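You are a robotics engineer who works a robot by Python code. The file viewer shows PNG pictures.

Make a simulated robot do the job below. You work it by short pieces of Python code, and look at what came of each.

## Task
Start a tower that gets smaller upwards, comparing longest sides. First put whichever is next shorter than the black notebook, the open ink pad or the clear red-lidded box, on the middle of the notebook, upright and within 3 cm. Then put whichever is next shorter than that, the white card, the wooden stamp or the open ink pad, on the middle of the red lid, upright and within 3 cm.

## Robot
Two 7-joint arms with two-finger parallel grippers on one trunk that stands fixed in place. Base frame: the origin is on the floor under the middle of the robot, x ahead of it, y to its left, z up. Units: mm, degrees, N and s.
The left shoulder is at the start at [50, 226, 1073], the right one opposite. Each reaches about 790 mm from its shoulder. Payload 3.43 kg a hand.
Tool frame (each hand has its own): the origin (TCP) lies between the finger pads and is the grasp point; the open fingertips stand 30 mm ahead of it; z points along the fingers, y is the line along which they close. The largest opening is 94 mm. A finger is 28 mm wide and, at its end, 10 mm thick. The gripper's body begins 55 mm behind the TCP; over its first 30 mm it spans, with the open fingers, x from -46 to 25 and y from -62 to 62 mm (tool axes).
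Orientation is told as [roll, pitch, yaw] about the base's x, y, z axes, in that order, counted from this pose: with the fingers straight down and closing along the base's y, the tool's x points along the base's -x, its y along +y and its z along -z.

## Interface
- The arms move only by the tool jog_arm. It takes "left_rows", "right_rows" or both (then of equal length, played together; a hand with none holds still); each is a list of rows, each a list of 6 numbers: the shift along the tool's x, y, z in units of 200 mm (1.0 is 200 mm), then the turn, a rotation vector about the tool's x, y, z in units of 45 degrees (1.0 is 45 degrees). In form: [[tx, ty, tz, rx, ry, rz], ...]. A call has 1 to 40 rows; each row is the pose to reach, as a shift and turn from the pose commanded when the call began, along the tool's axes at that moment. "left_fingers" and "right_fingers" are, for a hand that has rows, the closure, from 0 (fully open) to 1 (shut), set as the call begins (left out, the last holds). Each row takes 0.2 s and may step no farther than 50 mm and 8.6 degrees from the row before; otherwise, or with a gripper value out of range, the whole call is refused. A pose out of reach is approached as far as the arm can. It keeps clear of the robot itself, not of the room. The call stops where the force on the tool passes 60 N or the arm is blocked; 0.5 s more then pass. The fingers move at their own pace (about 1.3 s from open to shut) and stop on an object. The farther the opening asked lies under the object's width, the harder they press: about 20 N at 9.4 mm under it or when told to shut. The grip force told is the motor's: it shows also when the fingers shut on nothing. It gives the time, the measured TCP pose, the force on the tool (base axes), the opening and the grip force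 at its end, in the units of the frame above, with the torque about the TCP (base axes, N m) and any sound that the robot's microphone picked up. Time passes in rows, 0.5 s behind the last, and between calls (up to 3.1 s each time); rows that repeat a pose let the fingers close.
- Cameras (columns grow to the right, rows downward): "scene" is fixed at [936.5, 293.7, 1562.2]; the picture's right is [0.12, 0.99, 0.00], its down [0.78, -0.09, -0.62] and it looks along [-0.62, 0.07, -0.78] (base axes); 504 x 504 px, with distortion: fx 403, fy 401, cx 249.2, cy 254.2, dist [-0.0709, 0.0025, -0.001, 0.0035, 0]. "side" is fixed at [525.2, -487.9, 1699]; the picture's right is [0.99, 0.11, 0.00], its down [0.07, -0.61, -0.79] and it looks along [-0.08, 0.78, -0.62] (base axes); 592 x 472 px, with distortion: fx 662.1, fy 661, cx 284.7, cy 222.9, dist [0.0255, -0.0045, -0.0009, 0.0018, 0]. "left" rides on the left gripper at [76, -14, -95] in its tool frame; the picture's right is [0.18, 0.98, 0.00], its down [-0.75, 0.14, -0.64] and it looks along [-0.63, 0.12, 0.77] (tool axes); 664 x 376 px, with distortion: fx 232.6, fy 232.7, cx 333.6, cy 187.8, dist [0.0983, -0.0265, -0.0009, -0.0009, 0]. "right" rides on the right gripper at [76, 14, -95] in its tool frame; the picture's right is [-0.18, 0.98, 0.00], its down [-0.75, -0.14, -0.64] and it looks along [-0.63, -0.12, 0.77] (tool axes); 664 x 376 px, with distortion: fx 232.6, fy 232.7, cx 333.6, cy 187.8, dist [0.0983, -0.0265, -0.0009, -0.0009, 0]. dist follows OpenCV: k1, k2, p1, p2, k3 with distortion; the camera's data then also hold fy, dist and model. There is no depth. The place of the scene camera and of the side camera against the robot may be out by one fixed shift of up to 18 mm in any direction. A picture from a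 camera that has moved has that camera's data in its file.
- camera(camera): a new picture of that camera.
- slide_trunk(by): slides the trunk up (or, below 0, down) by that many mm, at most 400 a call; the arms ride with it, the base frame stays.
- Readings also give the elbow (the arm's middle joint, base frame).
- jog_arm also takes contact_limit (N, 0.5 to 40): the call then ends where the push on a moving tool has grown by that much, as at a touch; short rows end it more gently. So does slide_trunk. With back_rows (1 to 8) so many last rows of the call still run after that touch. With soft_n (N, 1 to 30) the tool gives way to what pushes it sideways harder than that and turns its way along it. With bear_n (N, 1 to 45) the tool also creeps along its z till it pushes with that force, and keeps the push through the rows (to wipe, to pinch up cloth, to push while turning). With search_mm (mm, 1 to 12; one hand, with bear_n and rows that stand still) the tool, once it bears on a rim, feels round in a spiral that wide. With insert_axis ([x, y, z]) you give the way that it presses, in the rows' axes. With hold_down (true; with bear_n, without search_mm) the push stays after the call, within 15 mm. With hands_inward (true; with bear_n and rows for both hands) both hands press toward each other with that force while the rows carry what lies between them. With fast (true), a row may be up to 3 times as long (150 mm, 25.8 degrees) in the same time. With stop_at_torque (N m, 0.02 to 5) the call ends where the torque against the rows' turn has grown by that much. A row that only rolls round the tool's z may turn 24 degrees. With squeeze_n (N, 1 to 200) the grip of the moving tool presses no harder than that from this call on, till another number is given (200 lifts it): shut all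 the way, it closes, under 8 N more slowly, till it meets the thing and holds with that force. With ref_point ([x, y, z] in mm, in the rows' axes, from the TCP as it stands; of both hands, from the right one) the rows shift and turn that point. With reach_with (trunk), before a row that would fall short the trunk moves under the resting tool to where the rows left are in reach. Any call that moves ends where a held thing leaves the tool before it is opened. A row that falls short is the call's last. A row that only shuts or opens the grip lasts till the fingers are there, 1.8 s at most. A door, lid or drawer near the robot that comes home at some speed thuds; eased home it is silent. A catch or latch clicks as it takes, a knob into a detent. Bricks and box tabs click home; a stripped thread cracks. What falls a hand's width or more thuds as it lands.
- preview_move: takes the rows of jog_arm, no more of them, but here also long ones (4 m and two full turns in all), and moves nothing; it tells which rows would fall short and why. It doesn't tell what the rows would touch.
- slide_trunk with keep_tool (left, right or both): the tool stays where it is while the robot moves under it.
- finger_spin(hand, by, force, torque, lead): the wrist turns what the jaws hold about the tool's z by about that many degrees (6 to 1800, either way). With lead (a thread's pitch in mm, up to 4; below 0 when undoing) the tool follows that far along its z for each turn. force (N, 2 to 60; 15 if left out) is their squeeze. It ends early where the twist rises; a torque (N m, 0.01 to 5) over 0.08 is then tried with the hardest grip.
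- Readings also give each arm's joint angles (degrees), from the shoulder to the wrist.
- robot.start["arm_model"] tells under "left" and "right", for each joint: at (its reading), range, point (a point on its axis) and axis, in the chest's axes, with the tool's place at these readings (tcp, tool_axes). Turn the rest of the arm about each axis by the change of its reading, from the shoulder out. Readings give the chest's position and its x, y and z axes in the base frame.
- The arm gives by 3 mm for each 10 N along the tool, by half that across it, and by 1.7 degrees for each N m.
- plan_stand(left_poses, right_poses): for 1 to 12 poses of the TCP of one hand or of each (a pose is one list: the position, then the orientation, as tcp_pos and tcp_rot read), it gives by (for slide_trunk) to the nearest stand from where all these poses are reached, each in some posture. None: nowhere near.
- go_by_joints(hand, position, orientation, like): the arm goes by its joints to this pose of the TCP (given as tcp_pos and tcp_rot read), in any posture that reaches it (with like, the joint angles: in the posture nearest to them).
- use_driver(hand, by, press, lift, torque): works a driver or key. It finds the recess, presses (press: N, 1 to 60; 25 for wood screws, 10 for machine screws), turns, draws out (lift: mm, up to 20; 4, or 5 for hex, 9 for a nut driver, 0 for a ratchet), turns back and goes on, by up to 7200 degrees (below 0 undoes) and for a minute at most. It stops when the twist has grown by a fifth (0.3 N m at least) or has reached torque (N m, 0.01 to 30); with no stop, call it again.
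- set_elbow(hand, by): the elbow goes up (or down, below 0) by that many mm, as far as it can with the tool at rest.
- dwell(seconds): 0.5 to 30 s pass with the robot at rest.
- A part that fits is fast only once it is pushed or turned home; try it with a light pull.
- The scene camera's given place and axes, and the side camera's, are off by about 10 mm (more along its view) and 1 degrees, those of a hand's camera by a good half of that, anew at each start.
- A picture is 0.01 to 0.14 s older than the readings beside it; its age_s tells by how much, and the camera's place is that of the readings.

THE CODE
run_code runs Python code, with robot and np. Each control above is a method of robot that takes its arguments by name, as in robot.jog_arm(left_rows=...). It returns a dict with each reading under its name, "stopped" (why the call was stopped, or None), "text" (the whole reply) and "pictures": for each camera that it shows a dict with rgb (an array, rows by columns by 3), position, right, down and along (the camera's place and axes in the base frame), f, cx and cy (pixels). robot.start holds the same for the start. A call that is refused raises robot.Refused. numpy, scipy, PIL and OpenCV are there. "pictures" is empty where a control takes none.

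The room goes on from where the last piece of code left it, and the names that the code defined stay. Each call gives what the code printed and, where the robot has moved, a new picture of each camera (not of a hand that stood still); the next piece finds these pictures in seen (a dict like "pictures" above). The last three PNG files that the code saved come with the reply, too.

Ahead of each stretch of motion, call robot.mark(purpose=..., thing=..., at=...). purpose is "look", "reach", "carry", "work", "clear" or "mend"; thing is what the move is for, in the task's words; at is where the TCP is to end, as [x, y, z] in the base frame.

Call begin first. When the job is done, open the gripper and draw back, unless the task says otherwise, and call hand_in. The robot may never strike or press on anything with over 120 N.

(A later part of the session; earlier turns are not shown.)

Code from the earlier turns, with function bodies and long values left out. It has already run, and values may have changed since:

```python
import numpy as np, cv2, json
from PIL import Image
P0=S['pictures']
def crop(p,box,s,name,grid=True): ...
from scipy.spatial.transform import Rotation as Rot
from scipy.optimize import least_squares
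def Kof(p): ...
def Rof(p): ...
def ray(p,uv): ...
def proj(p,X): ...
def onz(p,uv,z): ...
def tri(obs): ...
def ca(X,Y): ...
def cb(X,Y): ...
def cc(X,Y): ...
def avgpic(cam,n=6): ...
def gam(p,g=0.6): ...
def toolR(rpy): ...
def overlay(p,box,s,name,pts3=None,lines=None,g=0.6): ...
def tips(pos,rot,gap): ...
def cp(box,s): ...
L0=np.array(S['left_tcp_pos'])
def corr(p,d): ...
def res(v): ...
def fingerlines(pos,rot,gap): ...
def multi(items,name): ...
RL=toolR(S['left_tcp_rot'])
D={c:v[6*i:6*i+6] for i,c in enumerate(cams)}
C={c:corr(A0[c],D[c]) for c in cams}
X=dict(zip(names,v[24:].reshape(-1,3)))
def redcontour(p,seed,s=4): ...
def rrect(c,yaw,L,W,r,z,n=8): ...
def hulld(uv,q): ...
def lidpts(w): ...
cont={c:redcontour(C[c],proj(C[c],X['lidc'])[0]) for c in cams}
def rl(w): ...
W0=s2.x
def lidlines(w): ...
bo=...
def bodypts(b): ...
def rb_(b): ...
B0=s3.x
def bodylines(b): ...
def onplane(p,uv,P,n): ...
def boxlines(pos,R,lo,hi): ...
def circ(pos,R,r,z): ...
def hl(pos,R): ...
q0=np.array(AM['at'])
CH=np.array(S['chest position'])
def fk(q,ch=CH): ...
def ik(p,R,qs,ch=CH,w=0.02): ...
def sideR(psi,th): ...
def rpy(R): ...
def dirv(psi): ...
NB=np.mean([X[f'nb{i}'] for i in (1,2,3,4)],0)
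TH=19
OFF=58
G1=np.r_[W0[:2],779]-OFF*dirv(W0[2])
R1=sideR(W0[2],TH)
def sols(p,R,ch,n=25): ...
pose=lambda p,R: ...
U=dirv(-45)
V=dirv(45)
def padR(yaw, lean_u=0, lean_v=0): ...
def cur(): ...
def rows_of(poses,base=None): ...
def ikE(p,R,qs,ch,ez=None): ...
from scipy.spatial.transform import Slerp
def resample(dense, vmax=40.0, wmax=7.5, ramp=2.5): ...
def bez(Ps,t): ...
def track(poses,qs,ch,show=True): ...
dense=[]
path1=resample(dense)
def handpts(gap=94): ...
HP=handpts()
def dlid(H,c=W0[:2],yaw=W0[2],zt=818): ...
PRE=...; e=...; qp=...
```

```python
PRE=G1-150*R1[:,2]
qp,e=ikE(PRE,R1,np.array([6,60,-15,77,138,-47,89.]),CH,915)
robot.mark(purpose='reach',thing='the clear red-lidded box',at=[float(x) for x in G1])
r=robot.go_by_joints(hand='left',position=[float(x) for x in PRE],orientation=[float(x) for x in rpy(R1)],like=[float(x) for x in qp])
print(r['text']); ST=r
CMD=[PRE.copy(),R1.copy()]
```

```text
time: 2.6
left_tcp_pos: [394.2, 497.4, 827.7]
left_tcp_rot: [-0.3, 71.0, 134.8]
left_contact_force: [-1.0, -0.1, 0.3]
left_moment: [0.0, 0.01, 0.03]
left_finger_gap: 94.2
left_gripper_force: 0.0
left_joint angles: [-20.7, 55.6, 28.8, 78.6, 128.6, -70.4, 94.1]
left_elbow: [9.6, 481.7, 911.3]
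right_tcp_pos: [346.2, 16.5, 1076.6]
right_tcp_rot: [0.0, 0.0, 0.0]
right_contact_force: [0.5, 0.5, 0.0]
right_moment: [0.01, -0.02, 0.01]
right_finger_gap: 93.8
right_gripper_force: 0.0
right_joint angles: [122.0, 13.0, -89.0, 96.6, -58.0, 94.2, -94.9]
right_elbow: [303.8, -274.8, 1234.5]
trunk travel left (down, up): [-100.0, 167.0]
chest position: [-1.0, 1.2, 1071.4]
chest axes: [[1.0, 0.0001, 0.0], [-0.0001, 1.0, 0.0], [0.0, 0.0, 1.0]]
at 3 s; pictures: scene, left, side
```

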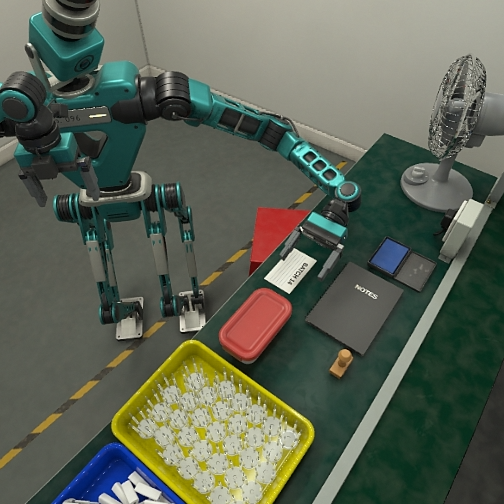

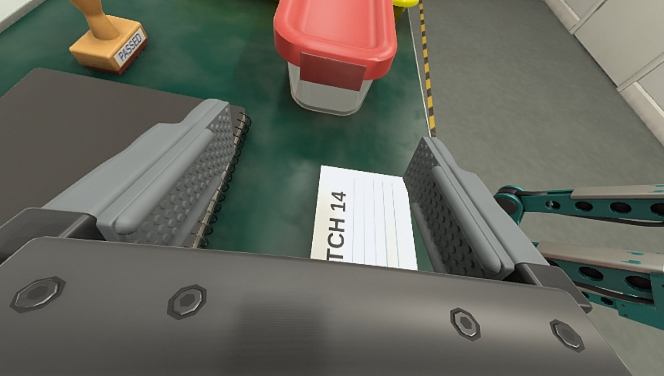

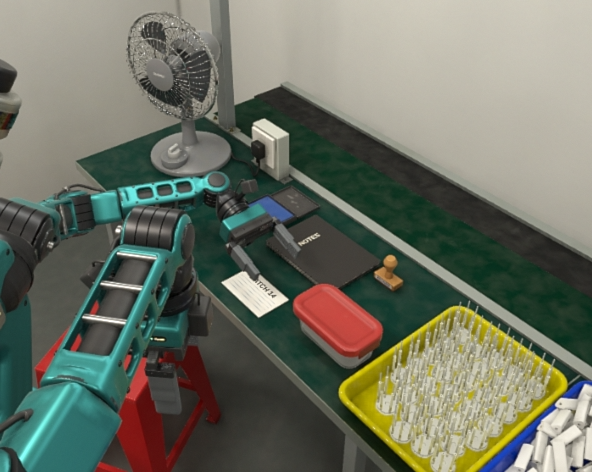

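```python
A1={c:avgpic(c,4) for c in ['scene','side','left']}
C1={c:corr(A1[c],D[c]) for c in A1}
cardL=[[X['card1'],X['card2'],X['card3'],X['card4'],X['card1']]]
nbL=[[X['nb1'],X['nb2'],X['nb3'],X['nb4'],X['nb1']]]
FL=fingerlines(ST['left_tcp_pos'],ST['left_tcp_rot'],94)
overlay(C1['left'],(220,0,450,200),5,'a.png',lines=lidlines(W0)+bodylines(B0)+cardL+nbL+FL,g=0.8)
crop(gam(A1['left'],0.8),(260,0,420,125),7,'b.png')
overlay(C1['side'],(200,160,330,300),7,'c.png',lines=FL+cardL)
```

```text
at 3 s; pictures: a.png, b.png, c.png
```

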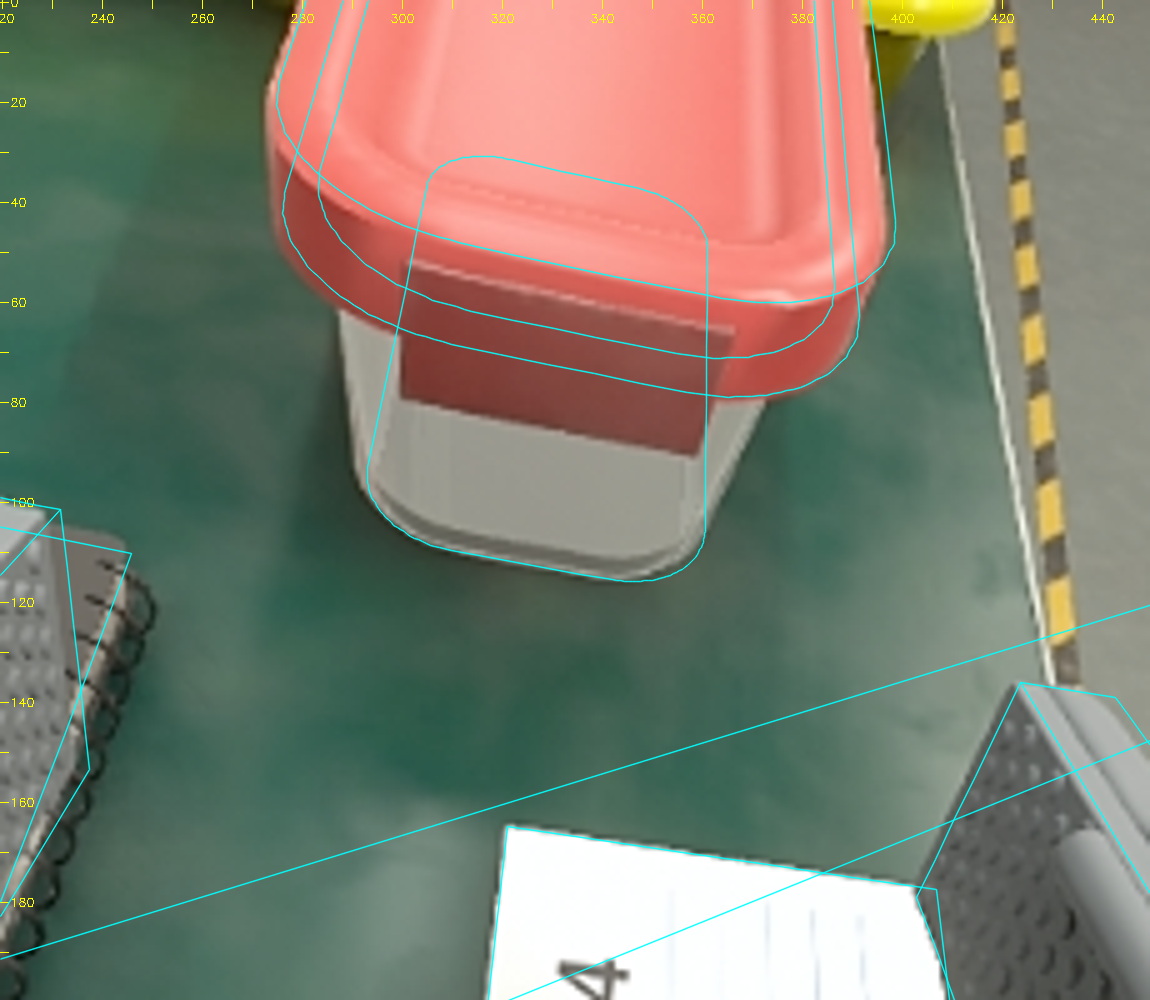

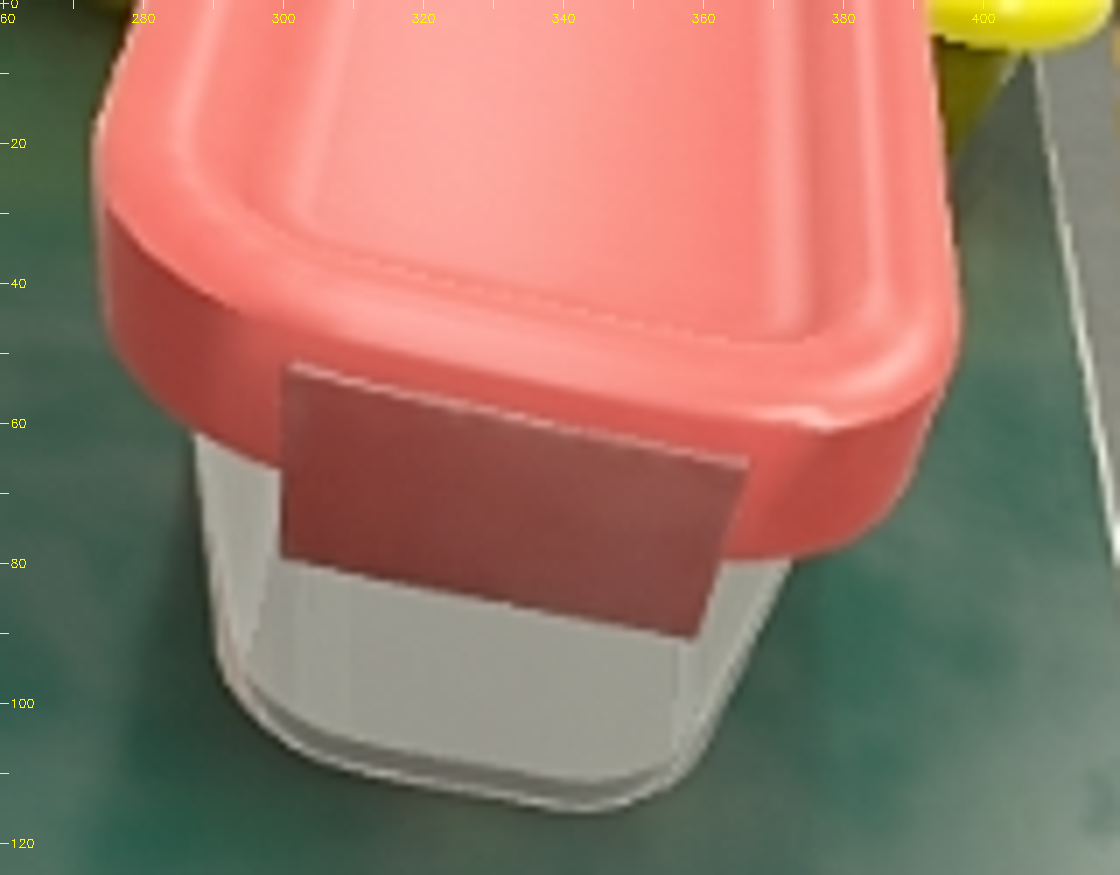

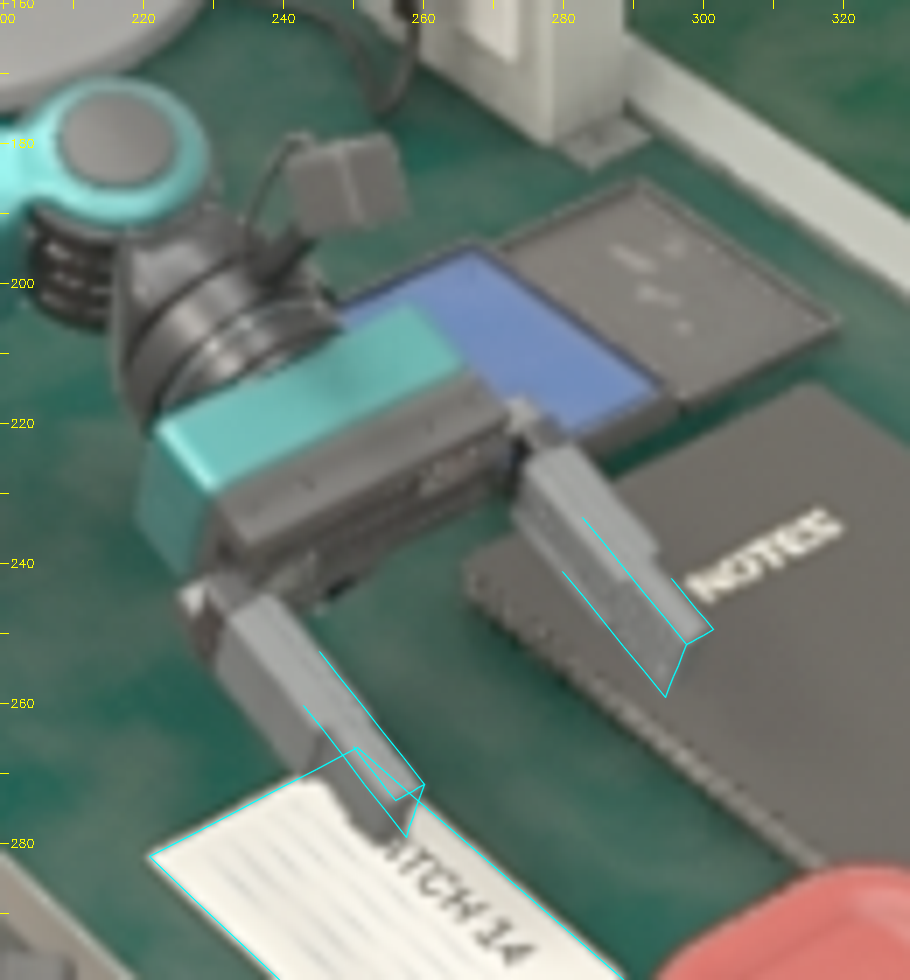

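```python
rr=robot.camera(camera='left');print(rr['text'])
Cl=dict(C);Cl['l1']=C1['left']
c1=redcontour(C1['left'],(340,25));c1=c1[(c1[:,1]>2)&~((c1[:,0]>296)&(c1[:,0]<368)&(c1[:,1]>55))]
cont2=dict(cont);cont2['l1']=c1
def rl2(w): return np.concatenate([hulld(proj(Cl[c],lidpts(w)),cont2[c])*(1.5 if c=='l1' else 1) for c in cont2])
s2=least_squares(rl2,W0,loss='cauchy',f_scale=0.5);W1=s2.x;print(W0,W1,np.median(np.abs(rl2(W1))))
lb1=cp((260,0),7)
bo2=dict(bo);bo2['l1']=[lb1(*q) for q in [(193,435),(203,530),(214,630),(228,688),(280,745),(350,775),(450,793),(580,813),(650,800),(695,762),(740,668),(788,568)]]
def bodypts2(b):
    Lb,Wb,rb,t,zb,dx,dy=b;c=W1[:2]+[dx,dy]
    return np.r_[rrect(c,W1[2],Lb,Wb,rb,zb),rrect(c,W1[2],Lb+2*t,Wb+2*t,rb+t,803)]
s3=least_squares(lambda b:np.concatenate([hulld(proj(Cl[c],bodypts2(b)),np.array(bo2[c])) for c in bo2]),np.r_[B0,0,0]);print(s3.x,np.abs(s3.fun).max())
# rail protrusion from the two mirrored fingers
def tool_ray(p,uv,pos,R):
    o,d=ray(p,uv);return R.T@(o-pos),R.T@d
def mirror_tri(uvl,uvr):
    o1,d1=tool_ray(C['left'],uvl,L0,RL);o2,d2=tool_ray(C['left'],uvr,L0,RL);m=np.array([1,-1,1]);o1=o1*m;d1=d1*m
    A=sum(np.eye(3)-np.outer(d,d) for d in (d1,d2));b=sum((np.eye(3)-np.outer(d,d))@o for o,d in ((o1,d1),(o2,d2)));return np.linalg.solve(A,b)
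print(mirror_tri((228,101.6),(421.5,136.6)),mirror_tri((203.5,128),(440,166)),mirror_tri((214.5,135.5),(428.5,171)))
crop(gam(A1['left'],0.9),(90,90,260,250),6,'a.png')
```

```text
taken
[536.1 355.9 -44.7 168.7  96.6  29.8 818.1  17.3] [536.5 356.5 -45.1 169.   96.5  29.8 817.6  17.7] 0.2656129527103701
[141.9  71.2  20.    6.6 749.9   0.4  -0.2] 1.0899541000470094
[13.5 47.3 30.3] [14.5 46.5  2.3] [10.7 44.   3.9]
at 3 s; pictures: a.png
```

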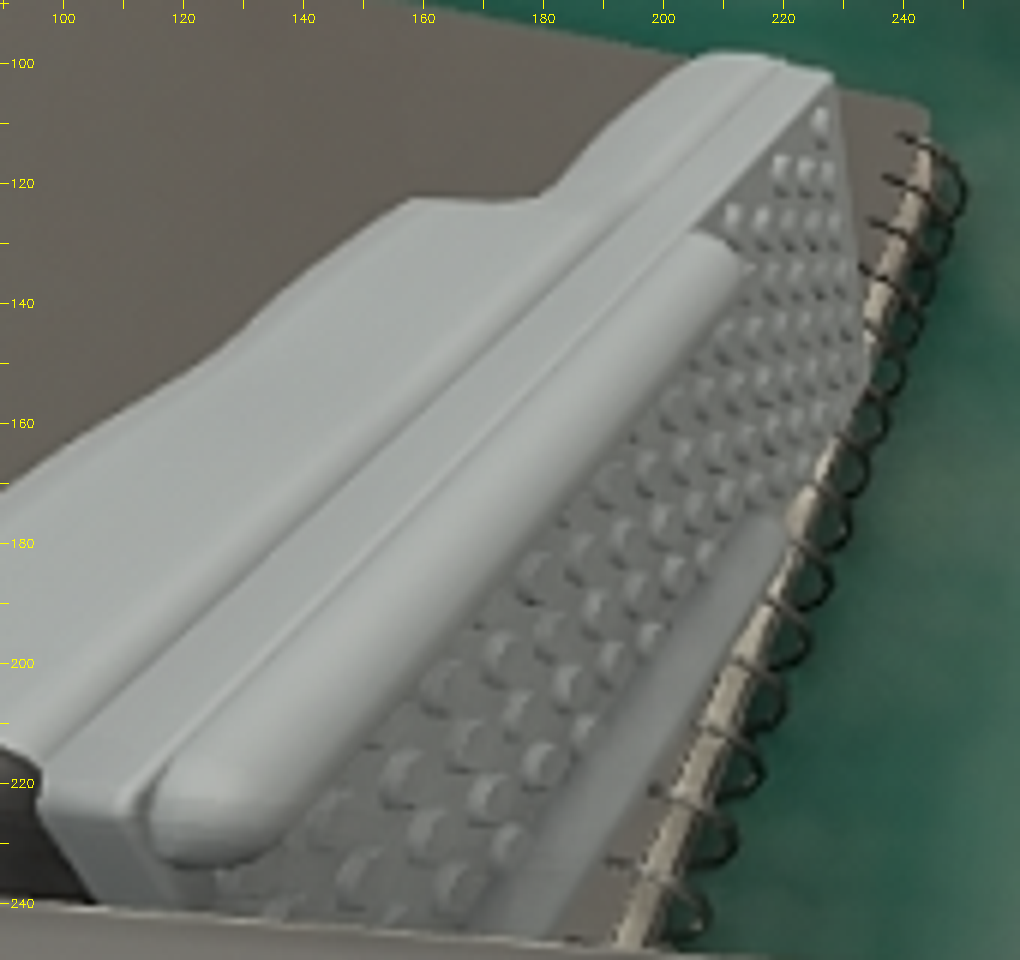

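```python
BC=W1[:2]+[0.2,0.0];BY=-45.0
OFF=53.5
R1=sideR(BY,TH);G1=np.r_[BC,778]-OFF*dirv(BY)
def line(p1,R1_,n=21,base=None):
    p0,R0_=base or cur();sl=Slerp([0,1],Rot.from_matrix([R0_,R1_]))
    return [(p0+(np.array(p1)-p0)*t,sl(t).as_matrix()) for t in np.linspace(0,1,n)]
def show(r):
    print('t',r['time'],'stopped',r['stopped'],'pos',r['left_tcp_pos'],'rot',r['left_tcp_rot'],'F',r['left_contact_force'],'M',r['left_moment'],'gap',r['left_finger_gap'],'grip',r['left_gripper_force'],'\nq',r['left_joint angles'],'elbow',r['left_elbow'],'chest',r['chest position'])
    extra=[l for l in r['text'].split('\n') if not l.startswith(('left_','right_','time','trunk','chest'))]
    if extra: print(extra)
def go(poses,**kw):
    global ST,CMD
    r=robot.jog_arm(left_rows=rows_of(poses),**kw);ST=r;show(r)
    if r['stopped'] is None: CMD=[np.array(poses[-1][0]),np.array(poses[-1][1])]
    else: CMD=[np.array(r['left_tcp_pos']),toolR(r['left_tcp_rot'])]
    return r
MID=G1-62*R1[:,2]
p2=resample(line(MID,R1),vmax=25,ramp=2)
pv=robot.preview_move(left_rows=rows_of(p2+[(G1,R1)]))['text'];print(G1,MID,len(p2),pv)
if 'every row' in pv:
    robot.mark(purpose='reach',thing='the clear red-lidded box',at=[float(x) for x in G1])
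    go(p2)
    pl=corr(robot.camera(camera='left')['pictures']['left'],D['left'])
    overlay(pl,(150,0,520,260),3,'a.png',lines=lidlines(W1)+fingerlines(ST['left_tcp_pos'],ST['left_tcp_rot'],94)+[np.r_[bodypts2(s3.x)[:32],bodypts2(s3.x)[:1]]],g=0.9)
```

```text
[498.9 394.3 778. ] [457.5 435.7 798.2] 6 every row is in reach
t 4.3 stopped None pos [458.2, 435.4, 799.6] rot [-0.3, 71.1, 134.7] F [0.0, 0.7, 0.3] M [0.01, -0.05, 0.01] gap 94.2 grip 0.1 
q [-5.0, 52.5, 10.9, 78.5, 122.8, -61.5, 96.6] elbow [52.5, 467.8, 891.4] chest [-1.0, 1.2, 1071.4]
["left joints allow a turn about the tool's z of: [270.0, -90.0]"]
at 4 s; pictures: scene, left, side, a.png
```

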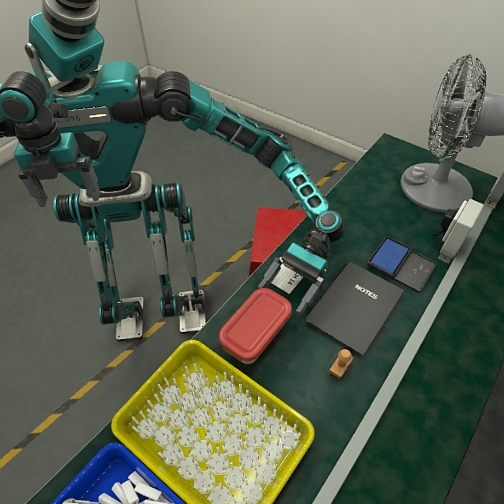

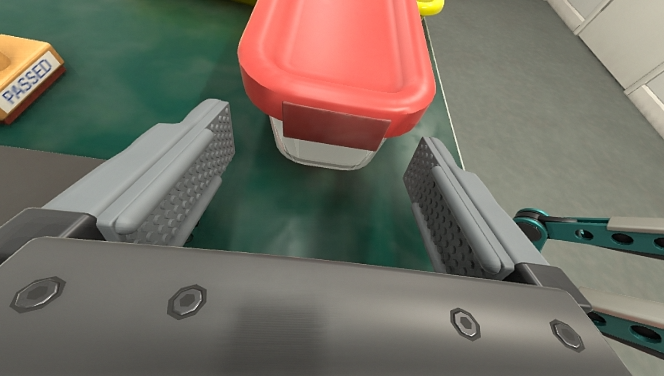

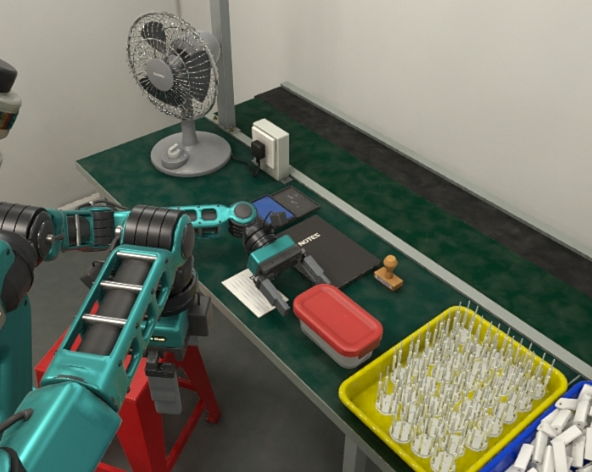

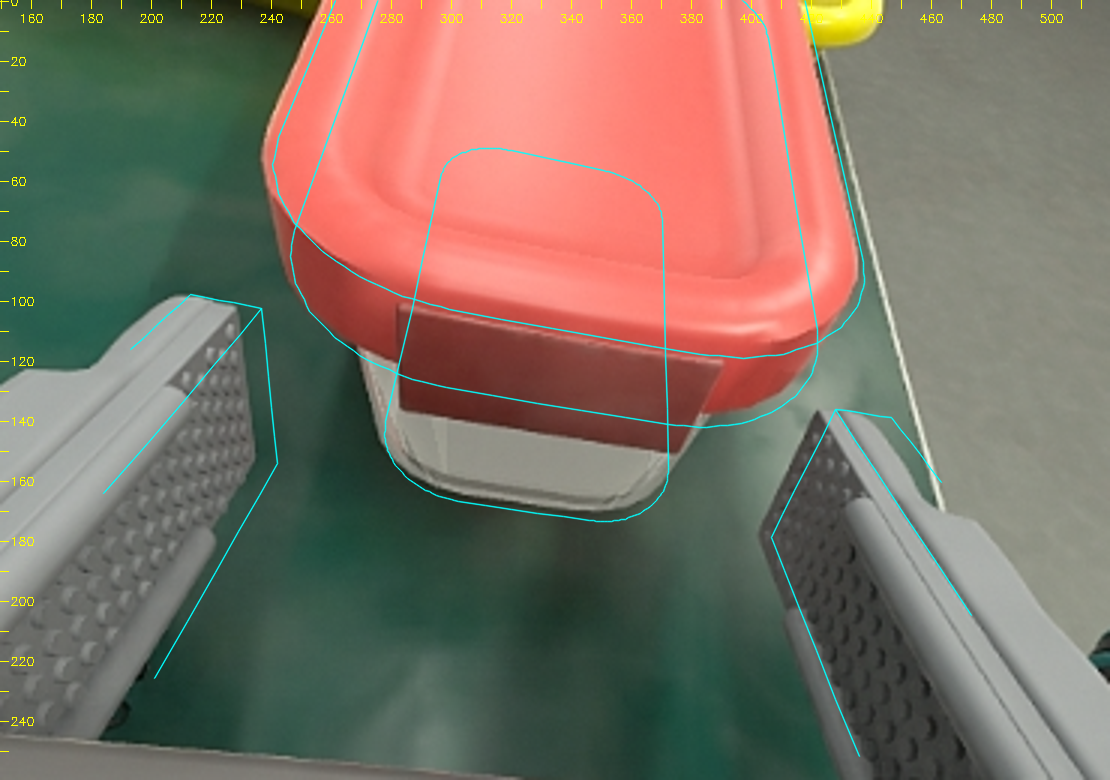

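```python
Rc_t=np.array([[-0.18,0,0]]*3,float)
# nominal camera in tool frame
al=np.array([-0.6317,0.1177,0.7662]);rt=np.array([0.1838,0.9830,0.0]);dn=np.cross(al,rt)
def tcp_from_cam(p,Rct):
    Rw=Rof(p).T@Rct; return np.array(p['position'])-Rw@np.array([76,-14,-95.]),Rw
Rct=Rof(P0['left'])@RL
with np.printoptions(precision=4): print(Rct)
A2={c:avgpic(c,4) for c in ['scene','side','left']}
for p in (P0['left'],A1['left'],seen['left'],A2['left']):
    a,B=tcp_from_cam(p,Rct);print(a,rpy(B))
print(CMD[0],ST['left_tcp_pos'])
a,B,_=fk(np.array(ST['left_joint angles']),np.array(ST['chest position']));print('fk',a,rpy(B))
C2={c:corr(A2[c],D[c]) for c in A2}
FL=fingerlines(ST['left_tcp_pos'],ST['left_tcp_rot'],94)
overlay(C2['side'],(240,230,350,330),9,'a.png',lines=FL+lidlines(W1))
overlay(C2['scene'],(240,235,340,325),10,'b.png',lines=FL+lidlines(W1))
crop(gam(A2['left'],0.9),(220,0,460,190),5,'c.png')
```

```text
[[ 0.1836  0.983   0.0022]
 [-0.7531  0.1421 -0.6424]
 [-0.6318  0.1163  0.7664]]
[302.  454.1 991.7] [ 0.1 -0.1  0.1]
[393.8 497.3 827.3] [ -0.2  71.1 135. ]
[459.4 437.2 799.1] [  0.1  71.1 134.8]
[459.4 437.2 799.1] [  0.1  71.1 134.8]
[457.5 435.7 798.2] [458.2, 435.4, 799.6]
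fk [456.8 437.3 797.6] [ -0.2  71.1 134.6]
at 4 s; pictures: a.png, b.png, c.png
```

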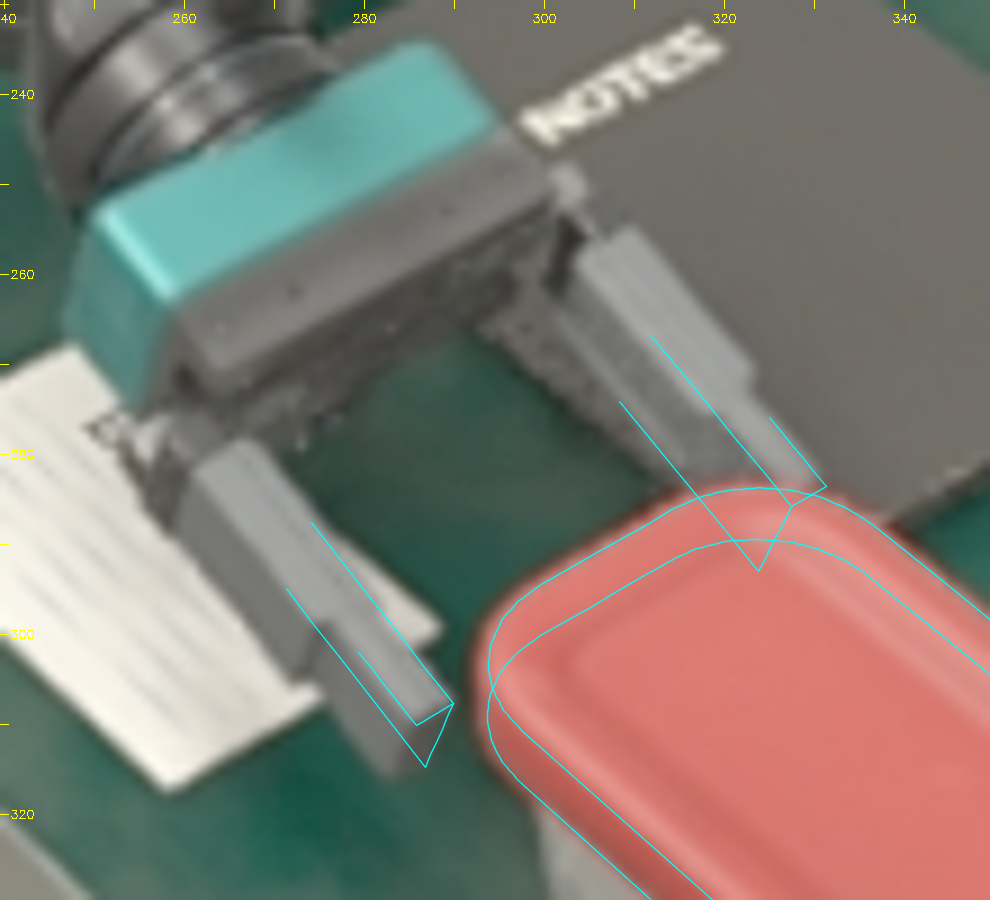

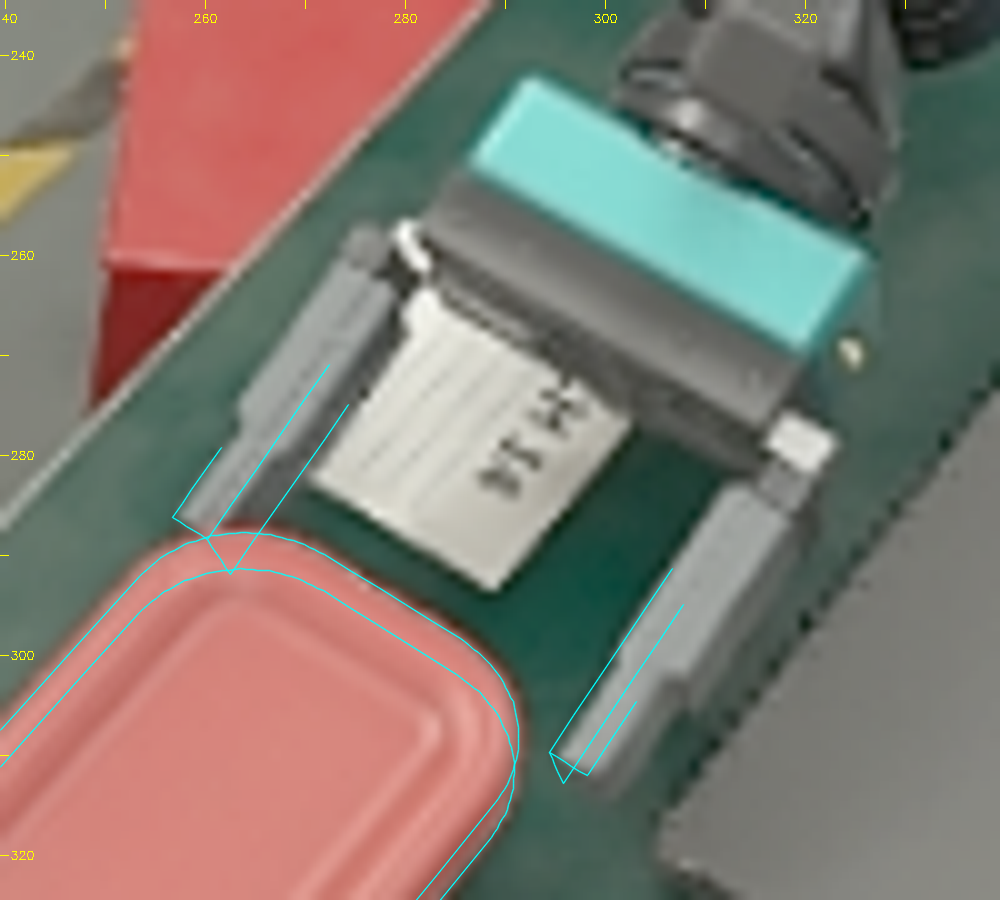

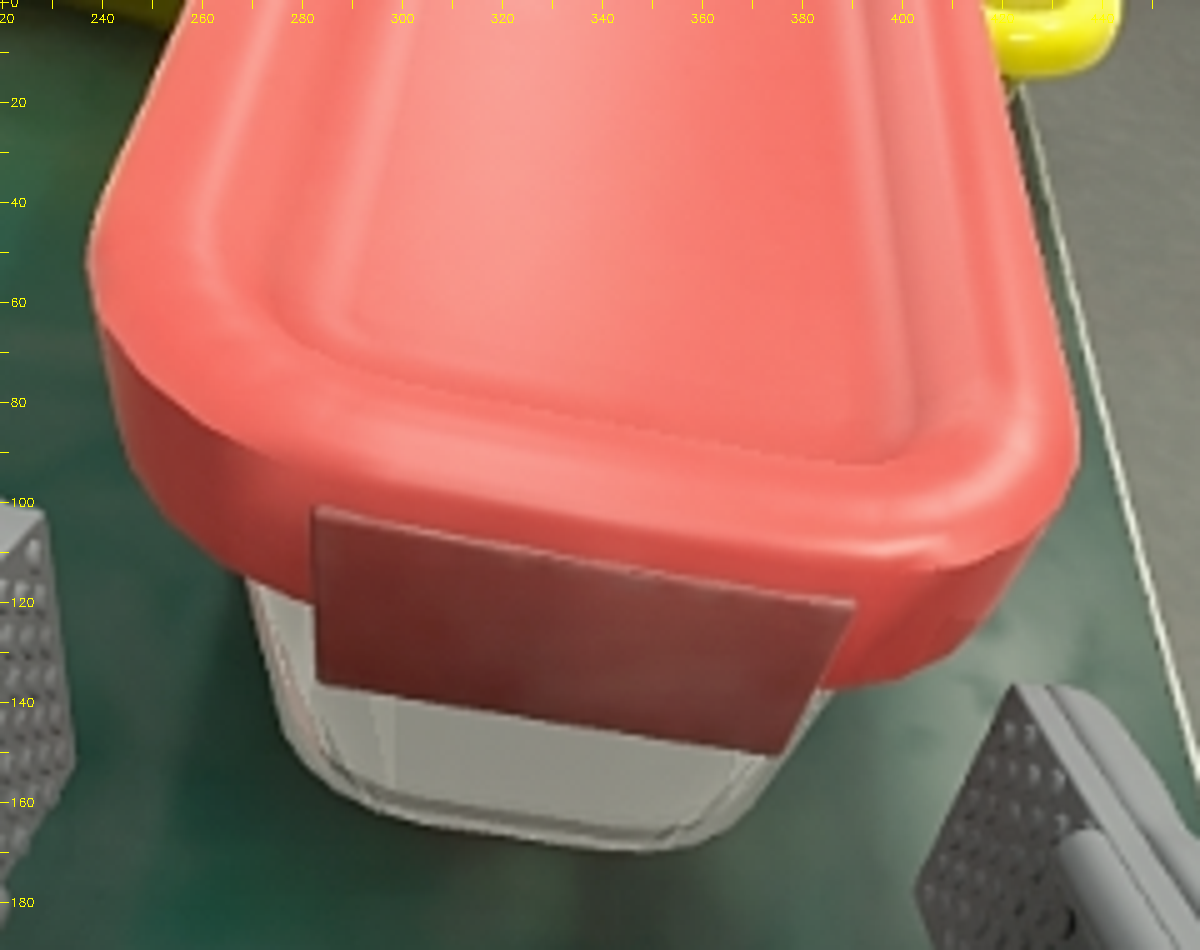

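```python
CT_pos=RL.T@(C['left']['position']-L0); CT_R=Rof(C['left'])@RL
print(CT_pos)
def handcam(p,pos,R):
    q=dict(p);q['position']=np.array(pos)+R@CT_pos;q['right'],q['down'],q['along']=CT_R@R.T;return q
h2=handcam(A2['left'],*CMD); h1=handcam(A1['left'],PRE,sideR(W0[2],TH))
c2=redcontour(h2,(340,50));c2=c2[(c2[:,1]>2)&~((c2[:,0]>278)&(c2[:,0]<392)&(c2[:,1]>100))]
cc2=cp((220,0),5)
b2=np.array([cc2(*q) for q in [(246,580),(265,660),(283,733),(330,790),(400,820),(500,835),(640,852),(700,843),(750,808),(790,750),(830,692)]])
BB=s3.x.copy()
def f(dv):
    off=np.array([*(dv[0]*U+dv[1]*V)[:2],dv[2]])
    return np.r_[hulld(proj(h2,lidpts(W1)+off),c2),2*hulld(proj(h2,bodypts2(BB)+off),b2)]
s4=least_squares(f,[0,0,0],loss='soft_l1');print('du,dv,dz from view2',s4.x,np.median(np.abs(s4.fun)))
def f1(dv):
    off=np.array([*(dv[0]*U+dv[1]*V)[:2],dv[2]])
    return np.r_[hulld(proj(h1,lidpts(W1)+off),c1),2*hulld(proj(h1,bodypts2(BB)+off),np.array(bo2['l1']))]
s5=least_squares(f1,[0,0,0],loss='soft_l1');print('view1',s5.x,np.median(np.abs(s5.fun)))
for a,b in [((291,364),(312,508)),((749,460),(856,603)),((280,556),(316,680)),((697,638),(779,756))]:
    Xq,e=tri([(h1,lb1(*a)),(h2,cc2(*b))]);Q=Xq-np.r_[BC,0];print(round(Q@U,1),round(Q@V,1),round(Q[2],1),e)
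off=np.array([*(s4.x[0]*U+s4.x[1]*V)[:2],s4.x[2]])
overlay(h2,(200,0,470,200),4,'a.png',lines=[l+off for l in lidlines(W1)]+fingerlines(CMD[0],rpy(CMD[1]),94),g=0.9)
```

```text
[ 62.3  -6.6 -78.8]
du,dv,dz from view2 [ 1.4 -2.1 -0.9] 0.3323565261687733
view1 [ 1.  -1.6 -0.3] 0.1135600810709434
-83.2 22.4 811.2 [0.2, 0.2]
-84.6 -25.9 812.6 [0.3, 0.3]
-82.8 22.7 789.5 [0.2, 0.2]
-84.2 -26.1 791.0 [0.2, 0.2]
at 4 s; pictures: a.png
```

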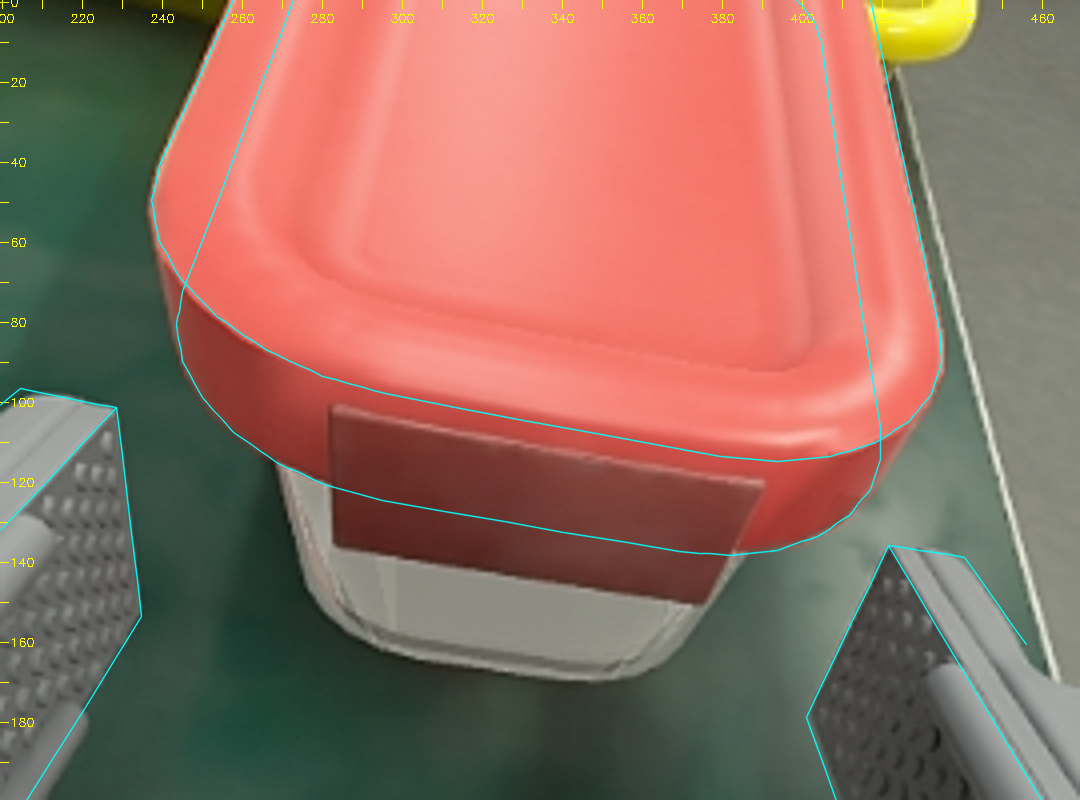

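```python
BC2=np.r_[BC,0]+1.3*U-2.0*V
OFF=54
G1=np.r_[BC2[:2],777.0]-OFF*U
MID2=G1-48*R1[:,2]
p3=[(MID2,R1)]+[(G1-s*R1[:,2],R1) for s in (36,24,13,5,0)]
go(p3,contact_limit=6)
```

```text
t 7.4 stopped None pos [500.4, 393.3, 776.4] rot [-0.2, 71.0, 134.7] F [0.9, 0.3, -0.1] M [0.03, 0.0, 0.0] gap 94.2 grip 0.0 
q [5.2, 47.5, 0.9, 75.8, 117.0, -56.9, 98.1] elbow [87.8, 451.0, 870.0] chest [-1.1, 1.2, 1071.4]
["left joints allow a turn about the tool's z of: [270.0, -90.0]"]
at 7 s; pictures: scene, left, side
```

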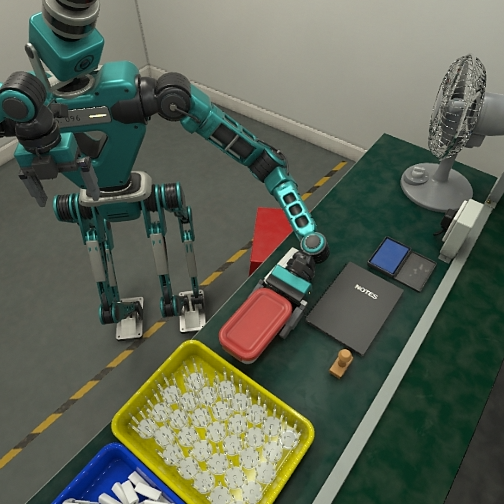

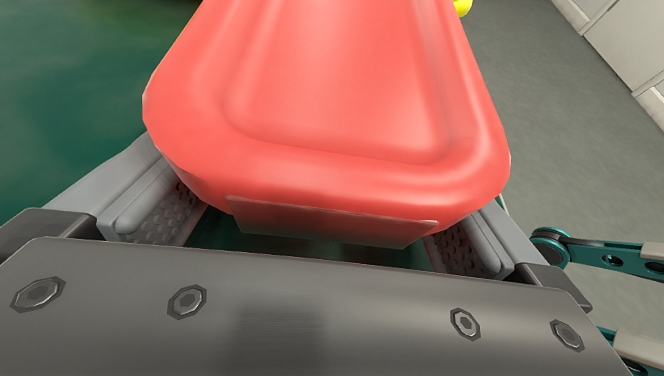

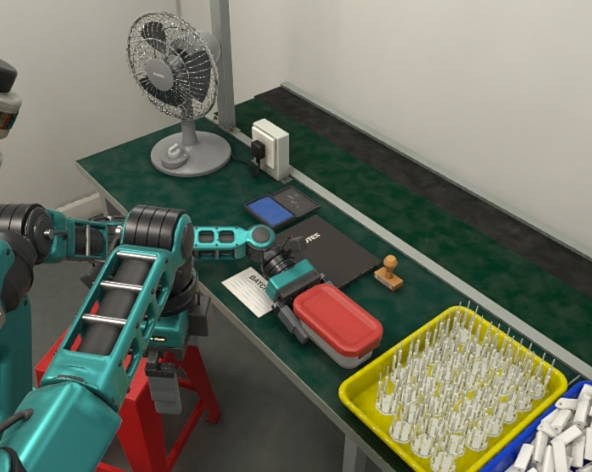

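```python
pre_close=seen['left']
r=go([cur()]*4,left_fingers=1.0)
pl=robot.camera(camera='left')['pictures']['left']
h=handcam(pl,*CMD)
off=1.3*U-2*V+[0,0,-0.7]
overlay(h,(100,0,560,300),2,'a.png',lines=[l+off for l in lidlines(W1)],g=0.9)
```

```text
t 8.7 stopped None pos [500.8, 393.4, 776.5] rot [-0.2, 71.0, 134.7] F [0.0, 0.6, -0.3] M [-0.02, 0.01, 0.0] gap 82.2 grip 19.7 
q [5.3, 47.4, 0.8, 75.7, 117.0, -57.0, 98.1] elbow [87.8, 451.0, 870.0] chest [-1.0, 1.2, 1071.4]
["left joints allow a turn about the tool's z of: [270.0, -90.0]"]
at 9 s; pictures: scene, left, side, a.png
```

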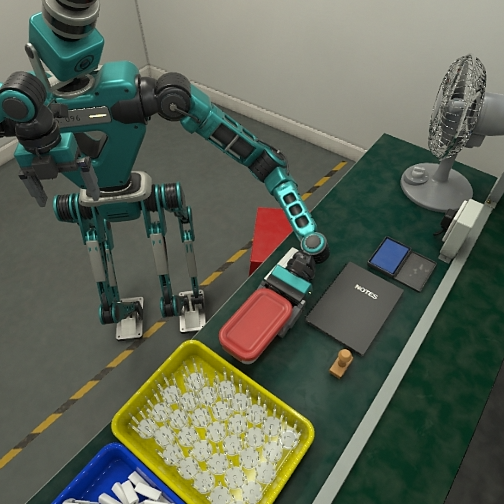

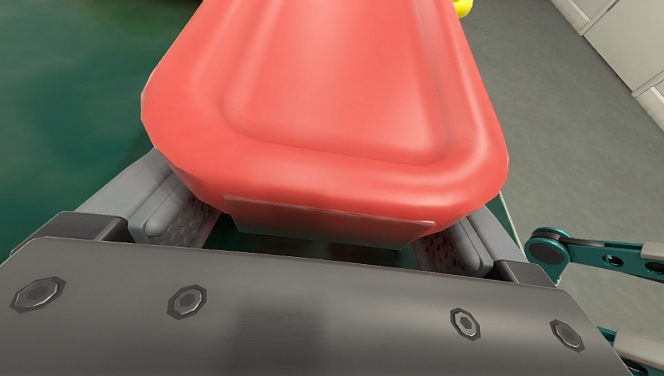

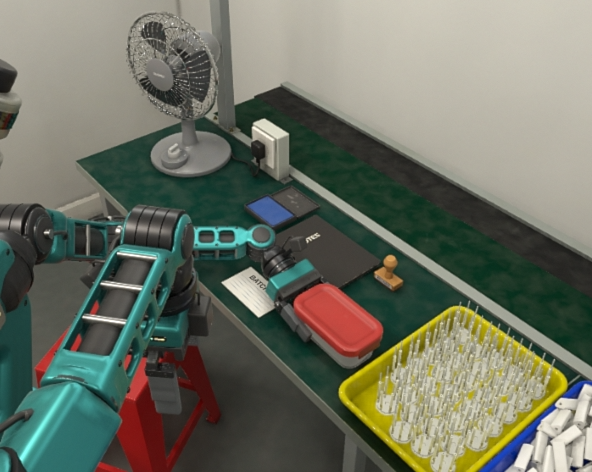

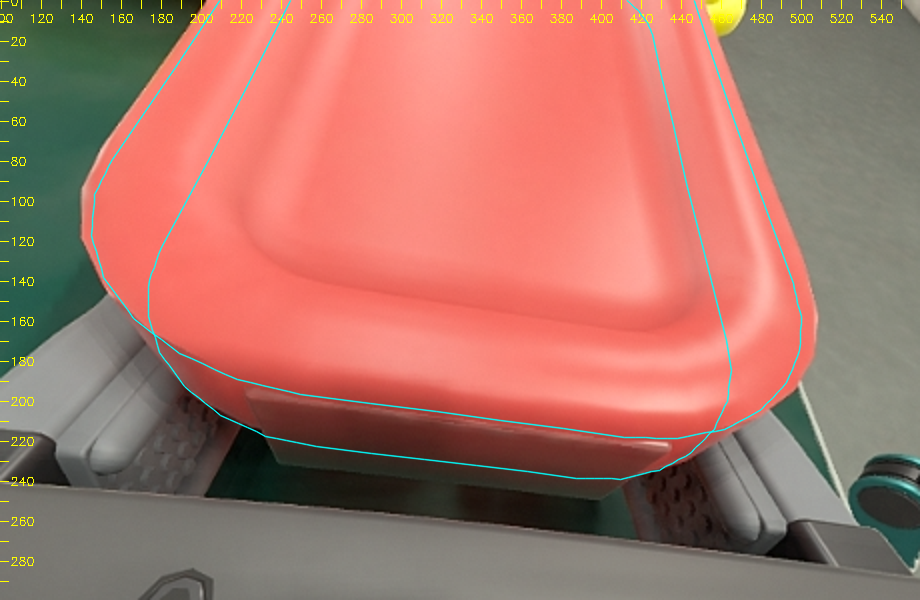

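```python
PSI=-25.;R2=sideR(PSI,TH);G2=np.r_[NB[:2],786.3]-OFF*dirv(PSI)
robot.mark(purpose='carry',thing='the clear red-lidded box',at=[float(x) for x in G2])
held0=seen['left']
LIFT=G1+[-3,6,36]
r=go(resample([(bez([G1,G1+[0,0,22],LIFT],t),R1) for t in np.linspace(0,1,21)],vmax=11,ramp=2))
pl=robot.camera(camera='left')['pictures']['left']
Image.fromarray(np.r_[held0['rgb'][:280],pl['rgb'][:280]]).save('a.png')
```

```text
t 10.2 stopped None pos [496.4, 397.4, 814.2] rot [0.0, 70.9, 134.7] F [-0.6, -0.5, -0.8] M [-0.01, 0.05, 0.01] gap 82.2 grip 20.5 
q [3.6, 51.4, 3.2, 80.9, 117.5, -56.6, 103.6] elbow [80.2, 464.4, 885.4] chest [-0.9, 1.3, 1071.4]
["left joints allow a turn about the tool's z of: [280.0, -90.0]"]
at 10 s; pictures: scene, left, side, a.png
```

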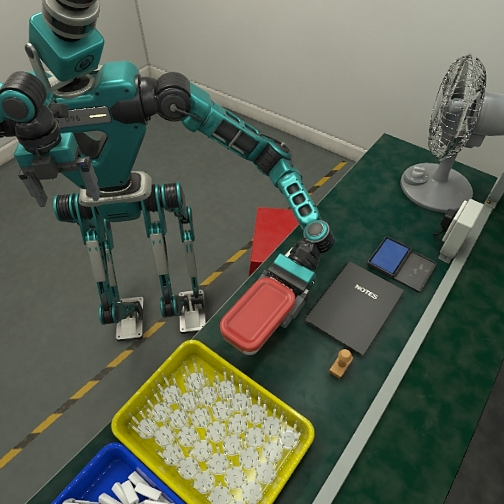

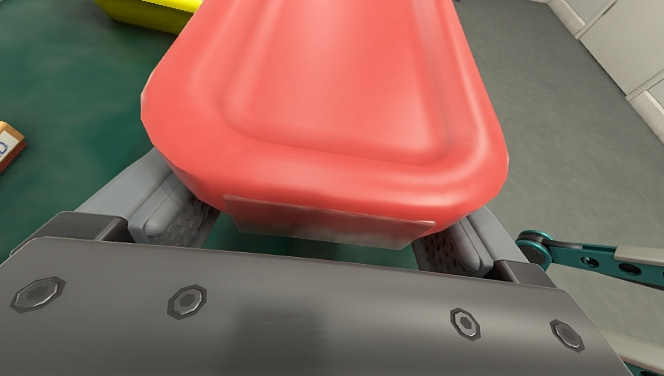

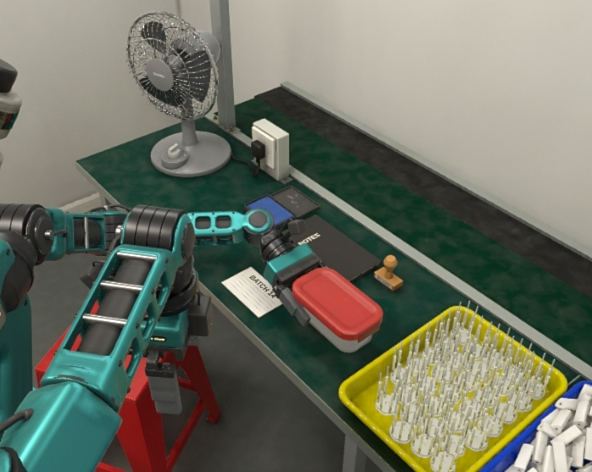

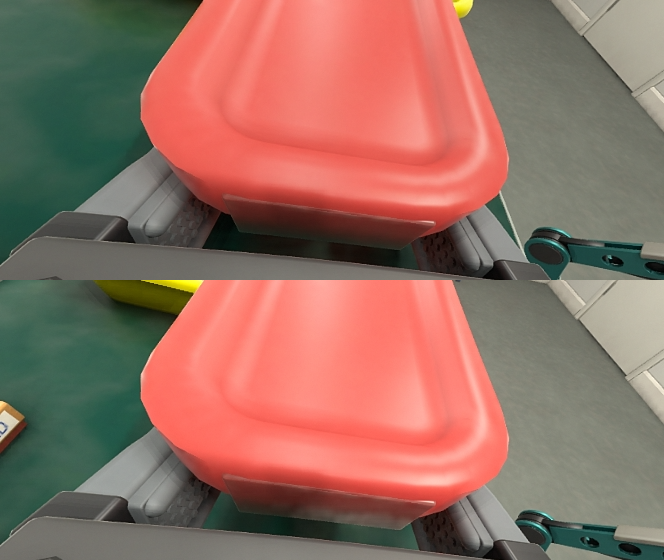

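```python
stamp,e=tri([(C['scene'],ca(699,672)),(C['side'],cb(927,455))]);print('stamp knob',stamp,e)
HOV=G2+[0,0,12]
dense=[]
for t in np.linspace(0,1,61):
    s=np.clip(t/0.85,0,1);s=s*s*(3-2*s)
    dense.append((bez([LIFT,LIFT+[-55,50,18],HOV+[-22,-25,38],HOV],t),sideR(BY+(PSI-BY)*s,TH)))
dmin=1e9
for p,R in dense:
    a=R[:,2]*[1,1,0];a/=np.linalg.norm(a);c=p+OFF*a
    o=rrect(c,np.degrees(np.arctan2(a[1],a[0])),172,97,30,0)
    dmin=min(dmin,hulld(o[:,:2],stamp[None,:2])[0]-17)
p4=resample(dense,vmax=28,ramp=3)
pv=robot.preview_move(left_rows=rows_of(p4+[(G2,R2)]))['text'];print('stamp clearance',dmin,len(p4),pv)
if 'every row' in pv and dmin>25:
    r=go(p4)
    Q={c:corr(robot.camera(camera=c)['pictures'][c],D[c]) for c in ('scene','side')}
    Wn=W1.copy();Wn[:2]=NB[:2];Wn[2]=PSI;Wn[6]+=9.3+12
    overlay(Q['scene'],(290,225,420,370),7,'a.png',lines=lidlines(Wn)+nbL)
    overlay(Q['side'],(225,165,400,310),6,'b.png',lines=lidlines(Wn)+nbL)
```

```text
stamp knob [635.4 524.  810.7] [0.1, 0.1]
stamp clearance 44.911334784053224 12 every row is in reach
t 12.9 stopped None pos [444.2, 621.5, 797.9] rot [0.7, 70.9, 155.7] F [-1.0, 0.2, -0.9] M [0.01, 0.05, 0.01] gap 82.2 grip 19.5 
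q [6.6, 57.2, 15.0, 45.0, 124.6, -68.2, 88.5] elbow [86.8, 482.0, 915.5] chest [-0.9, 1.3, 1071.3]
["left joints allow a turn about the tool's z of: [260.0, -90.0]"]
at 13 s; pictures: scene, left, side, a.png, b.png
```

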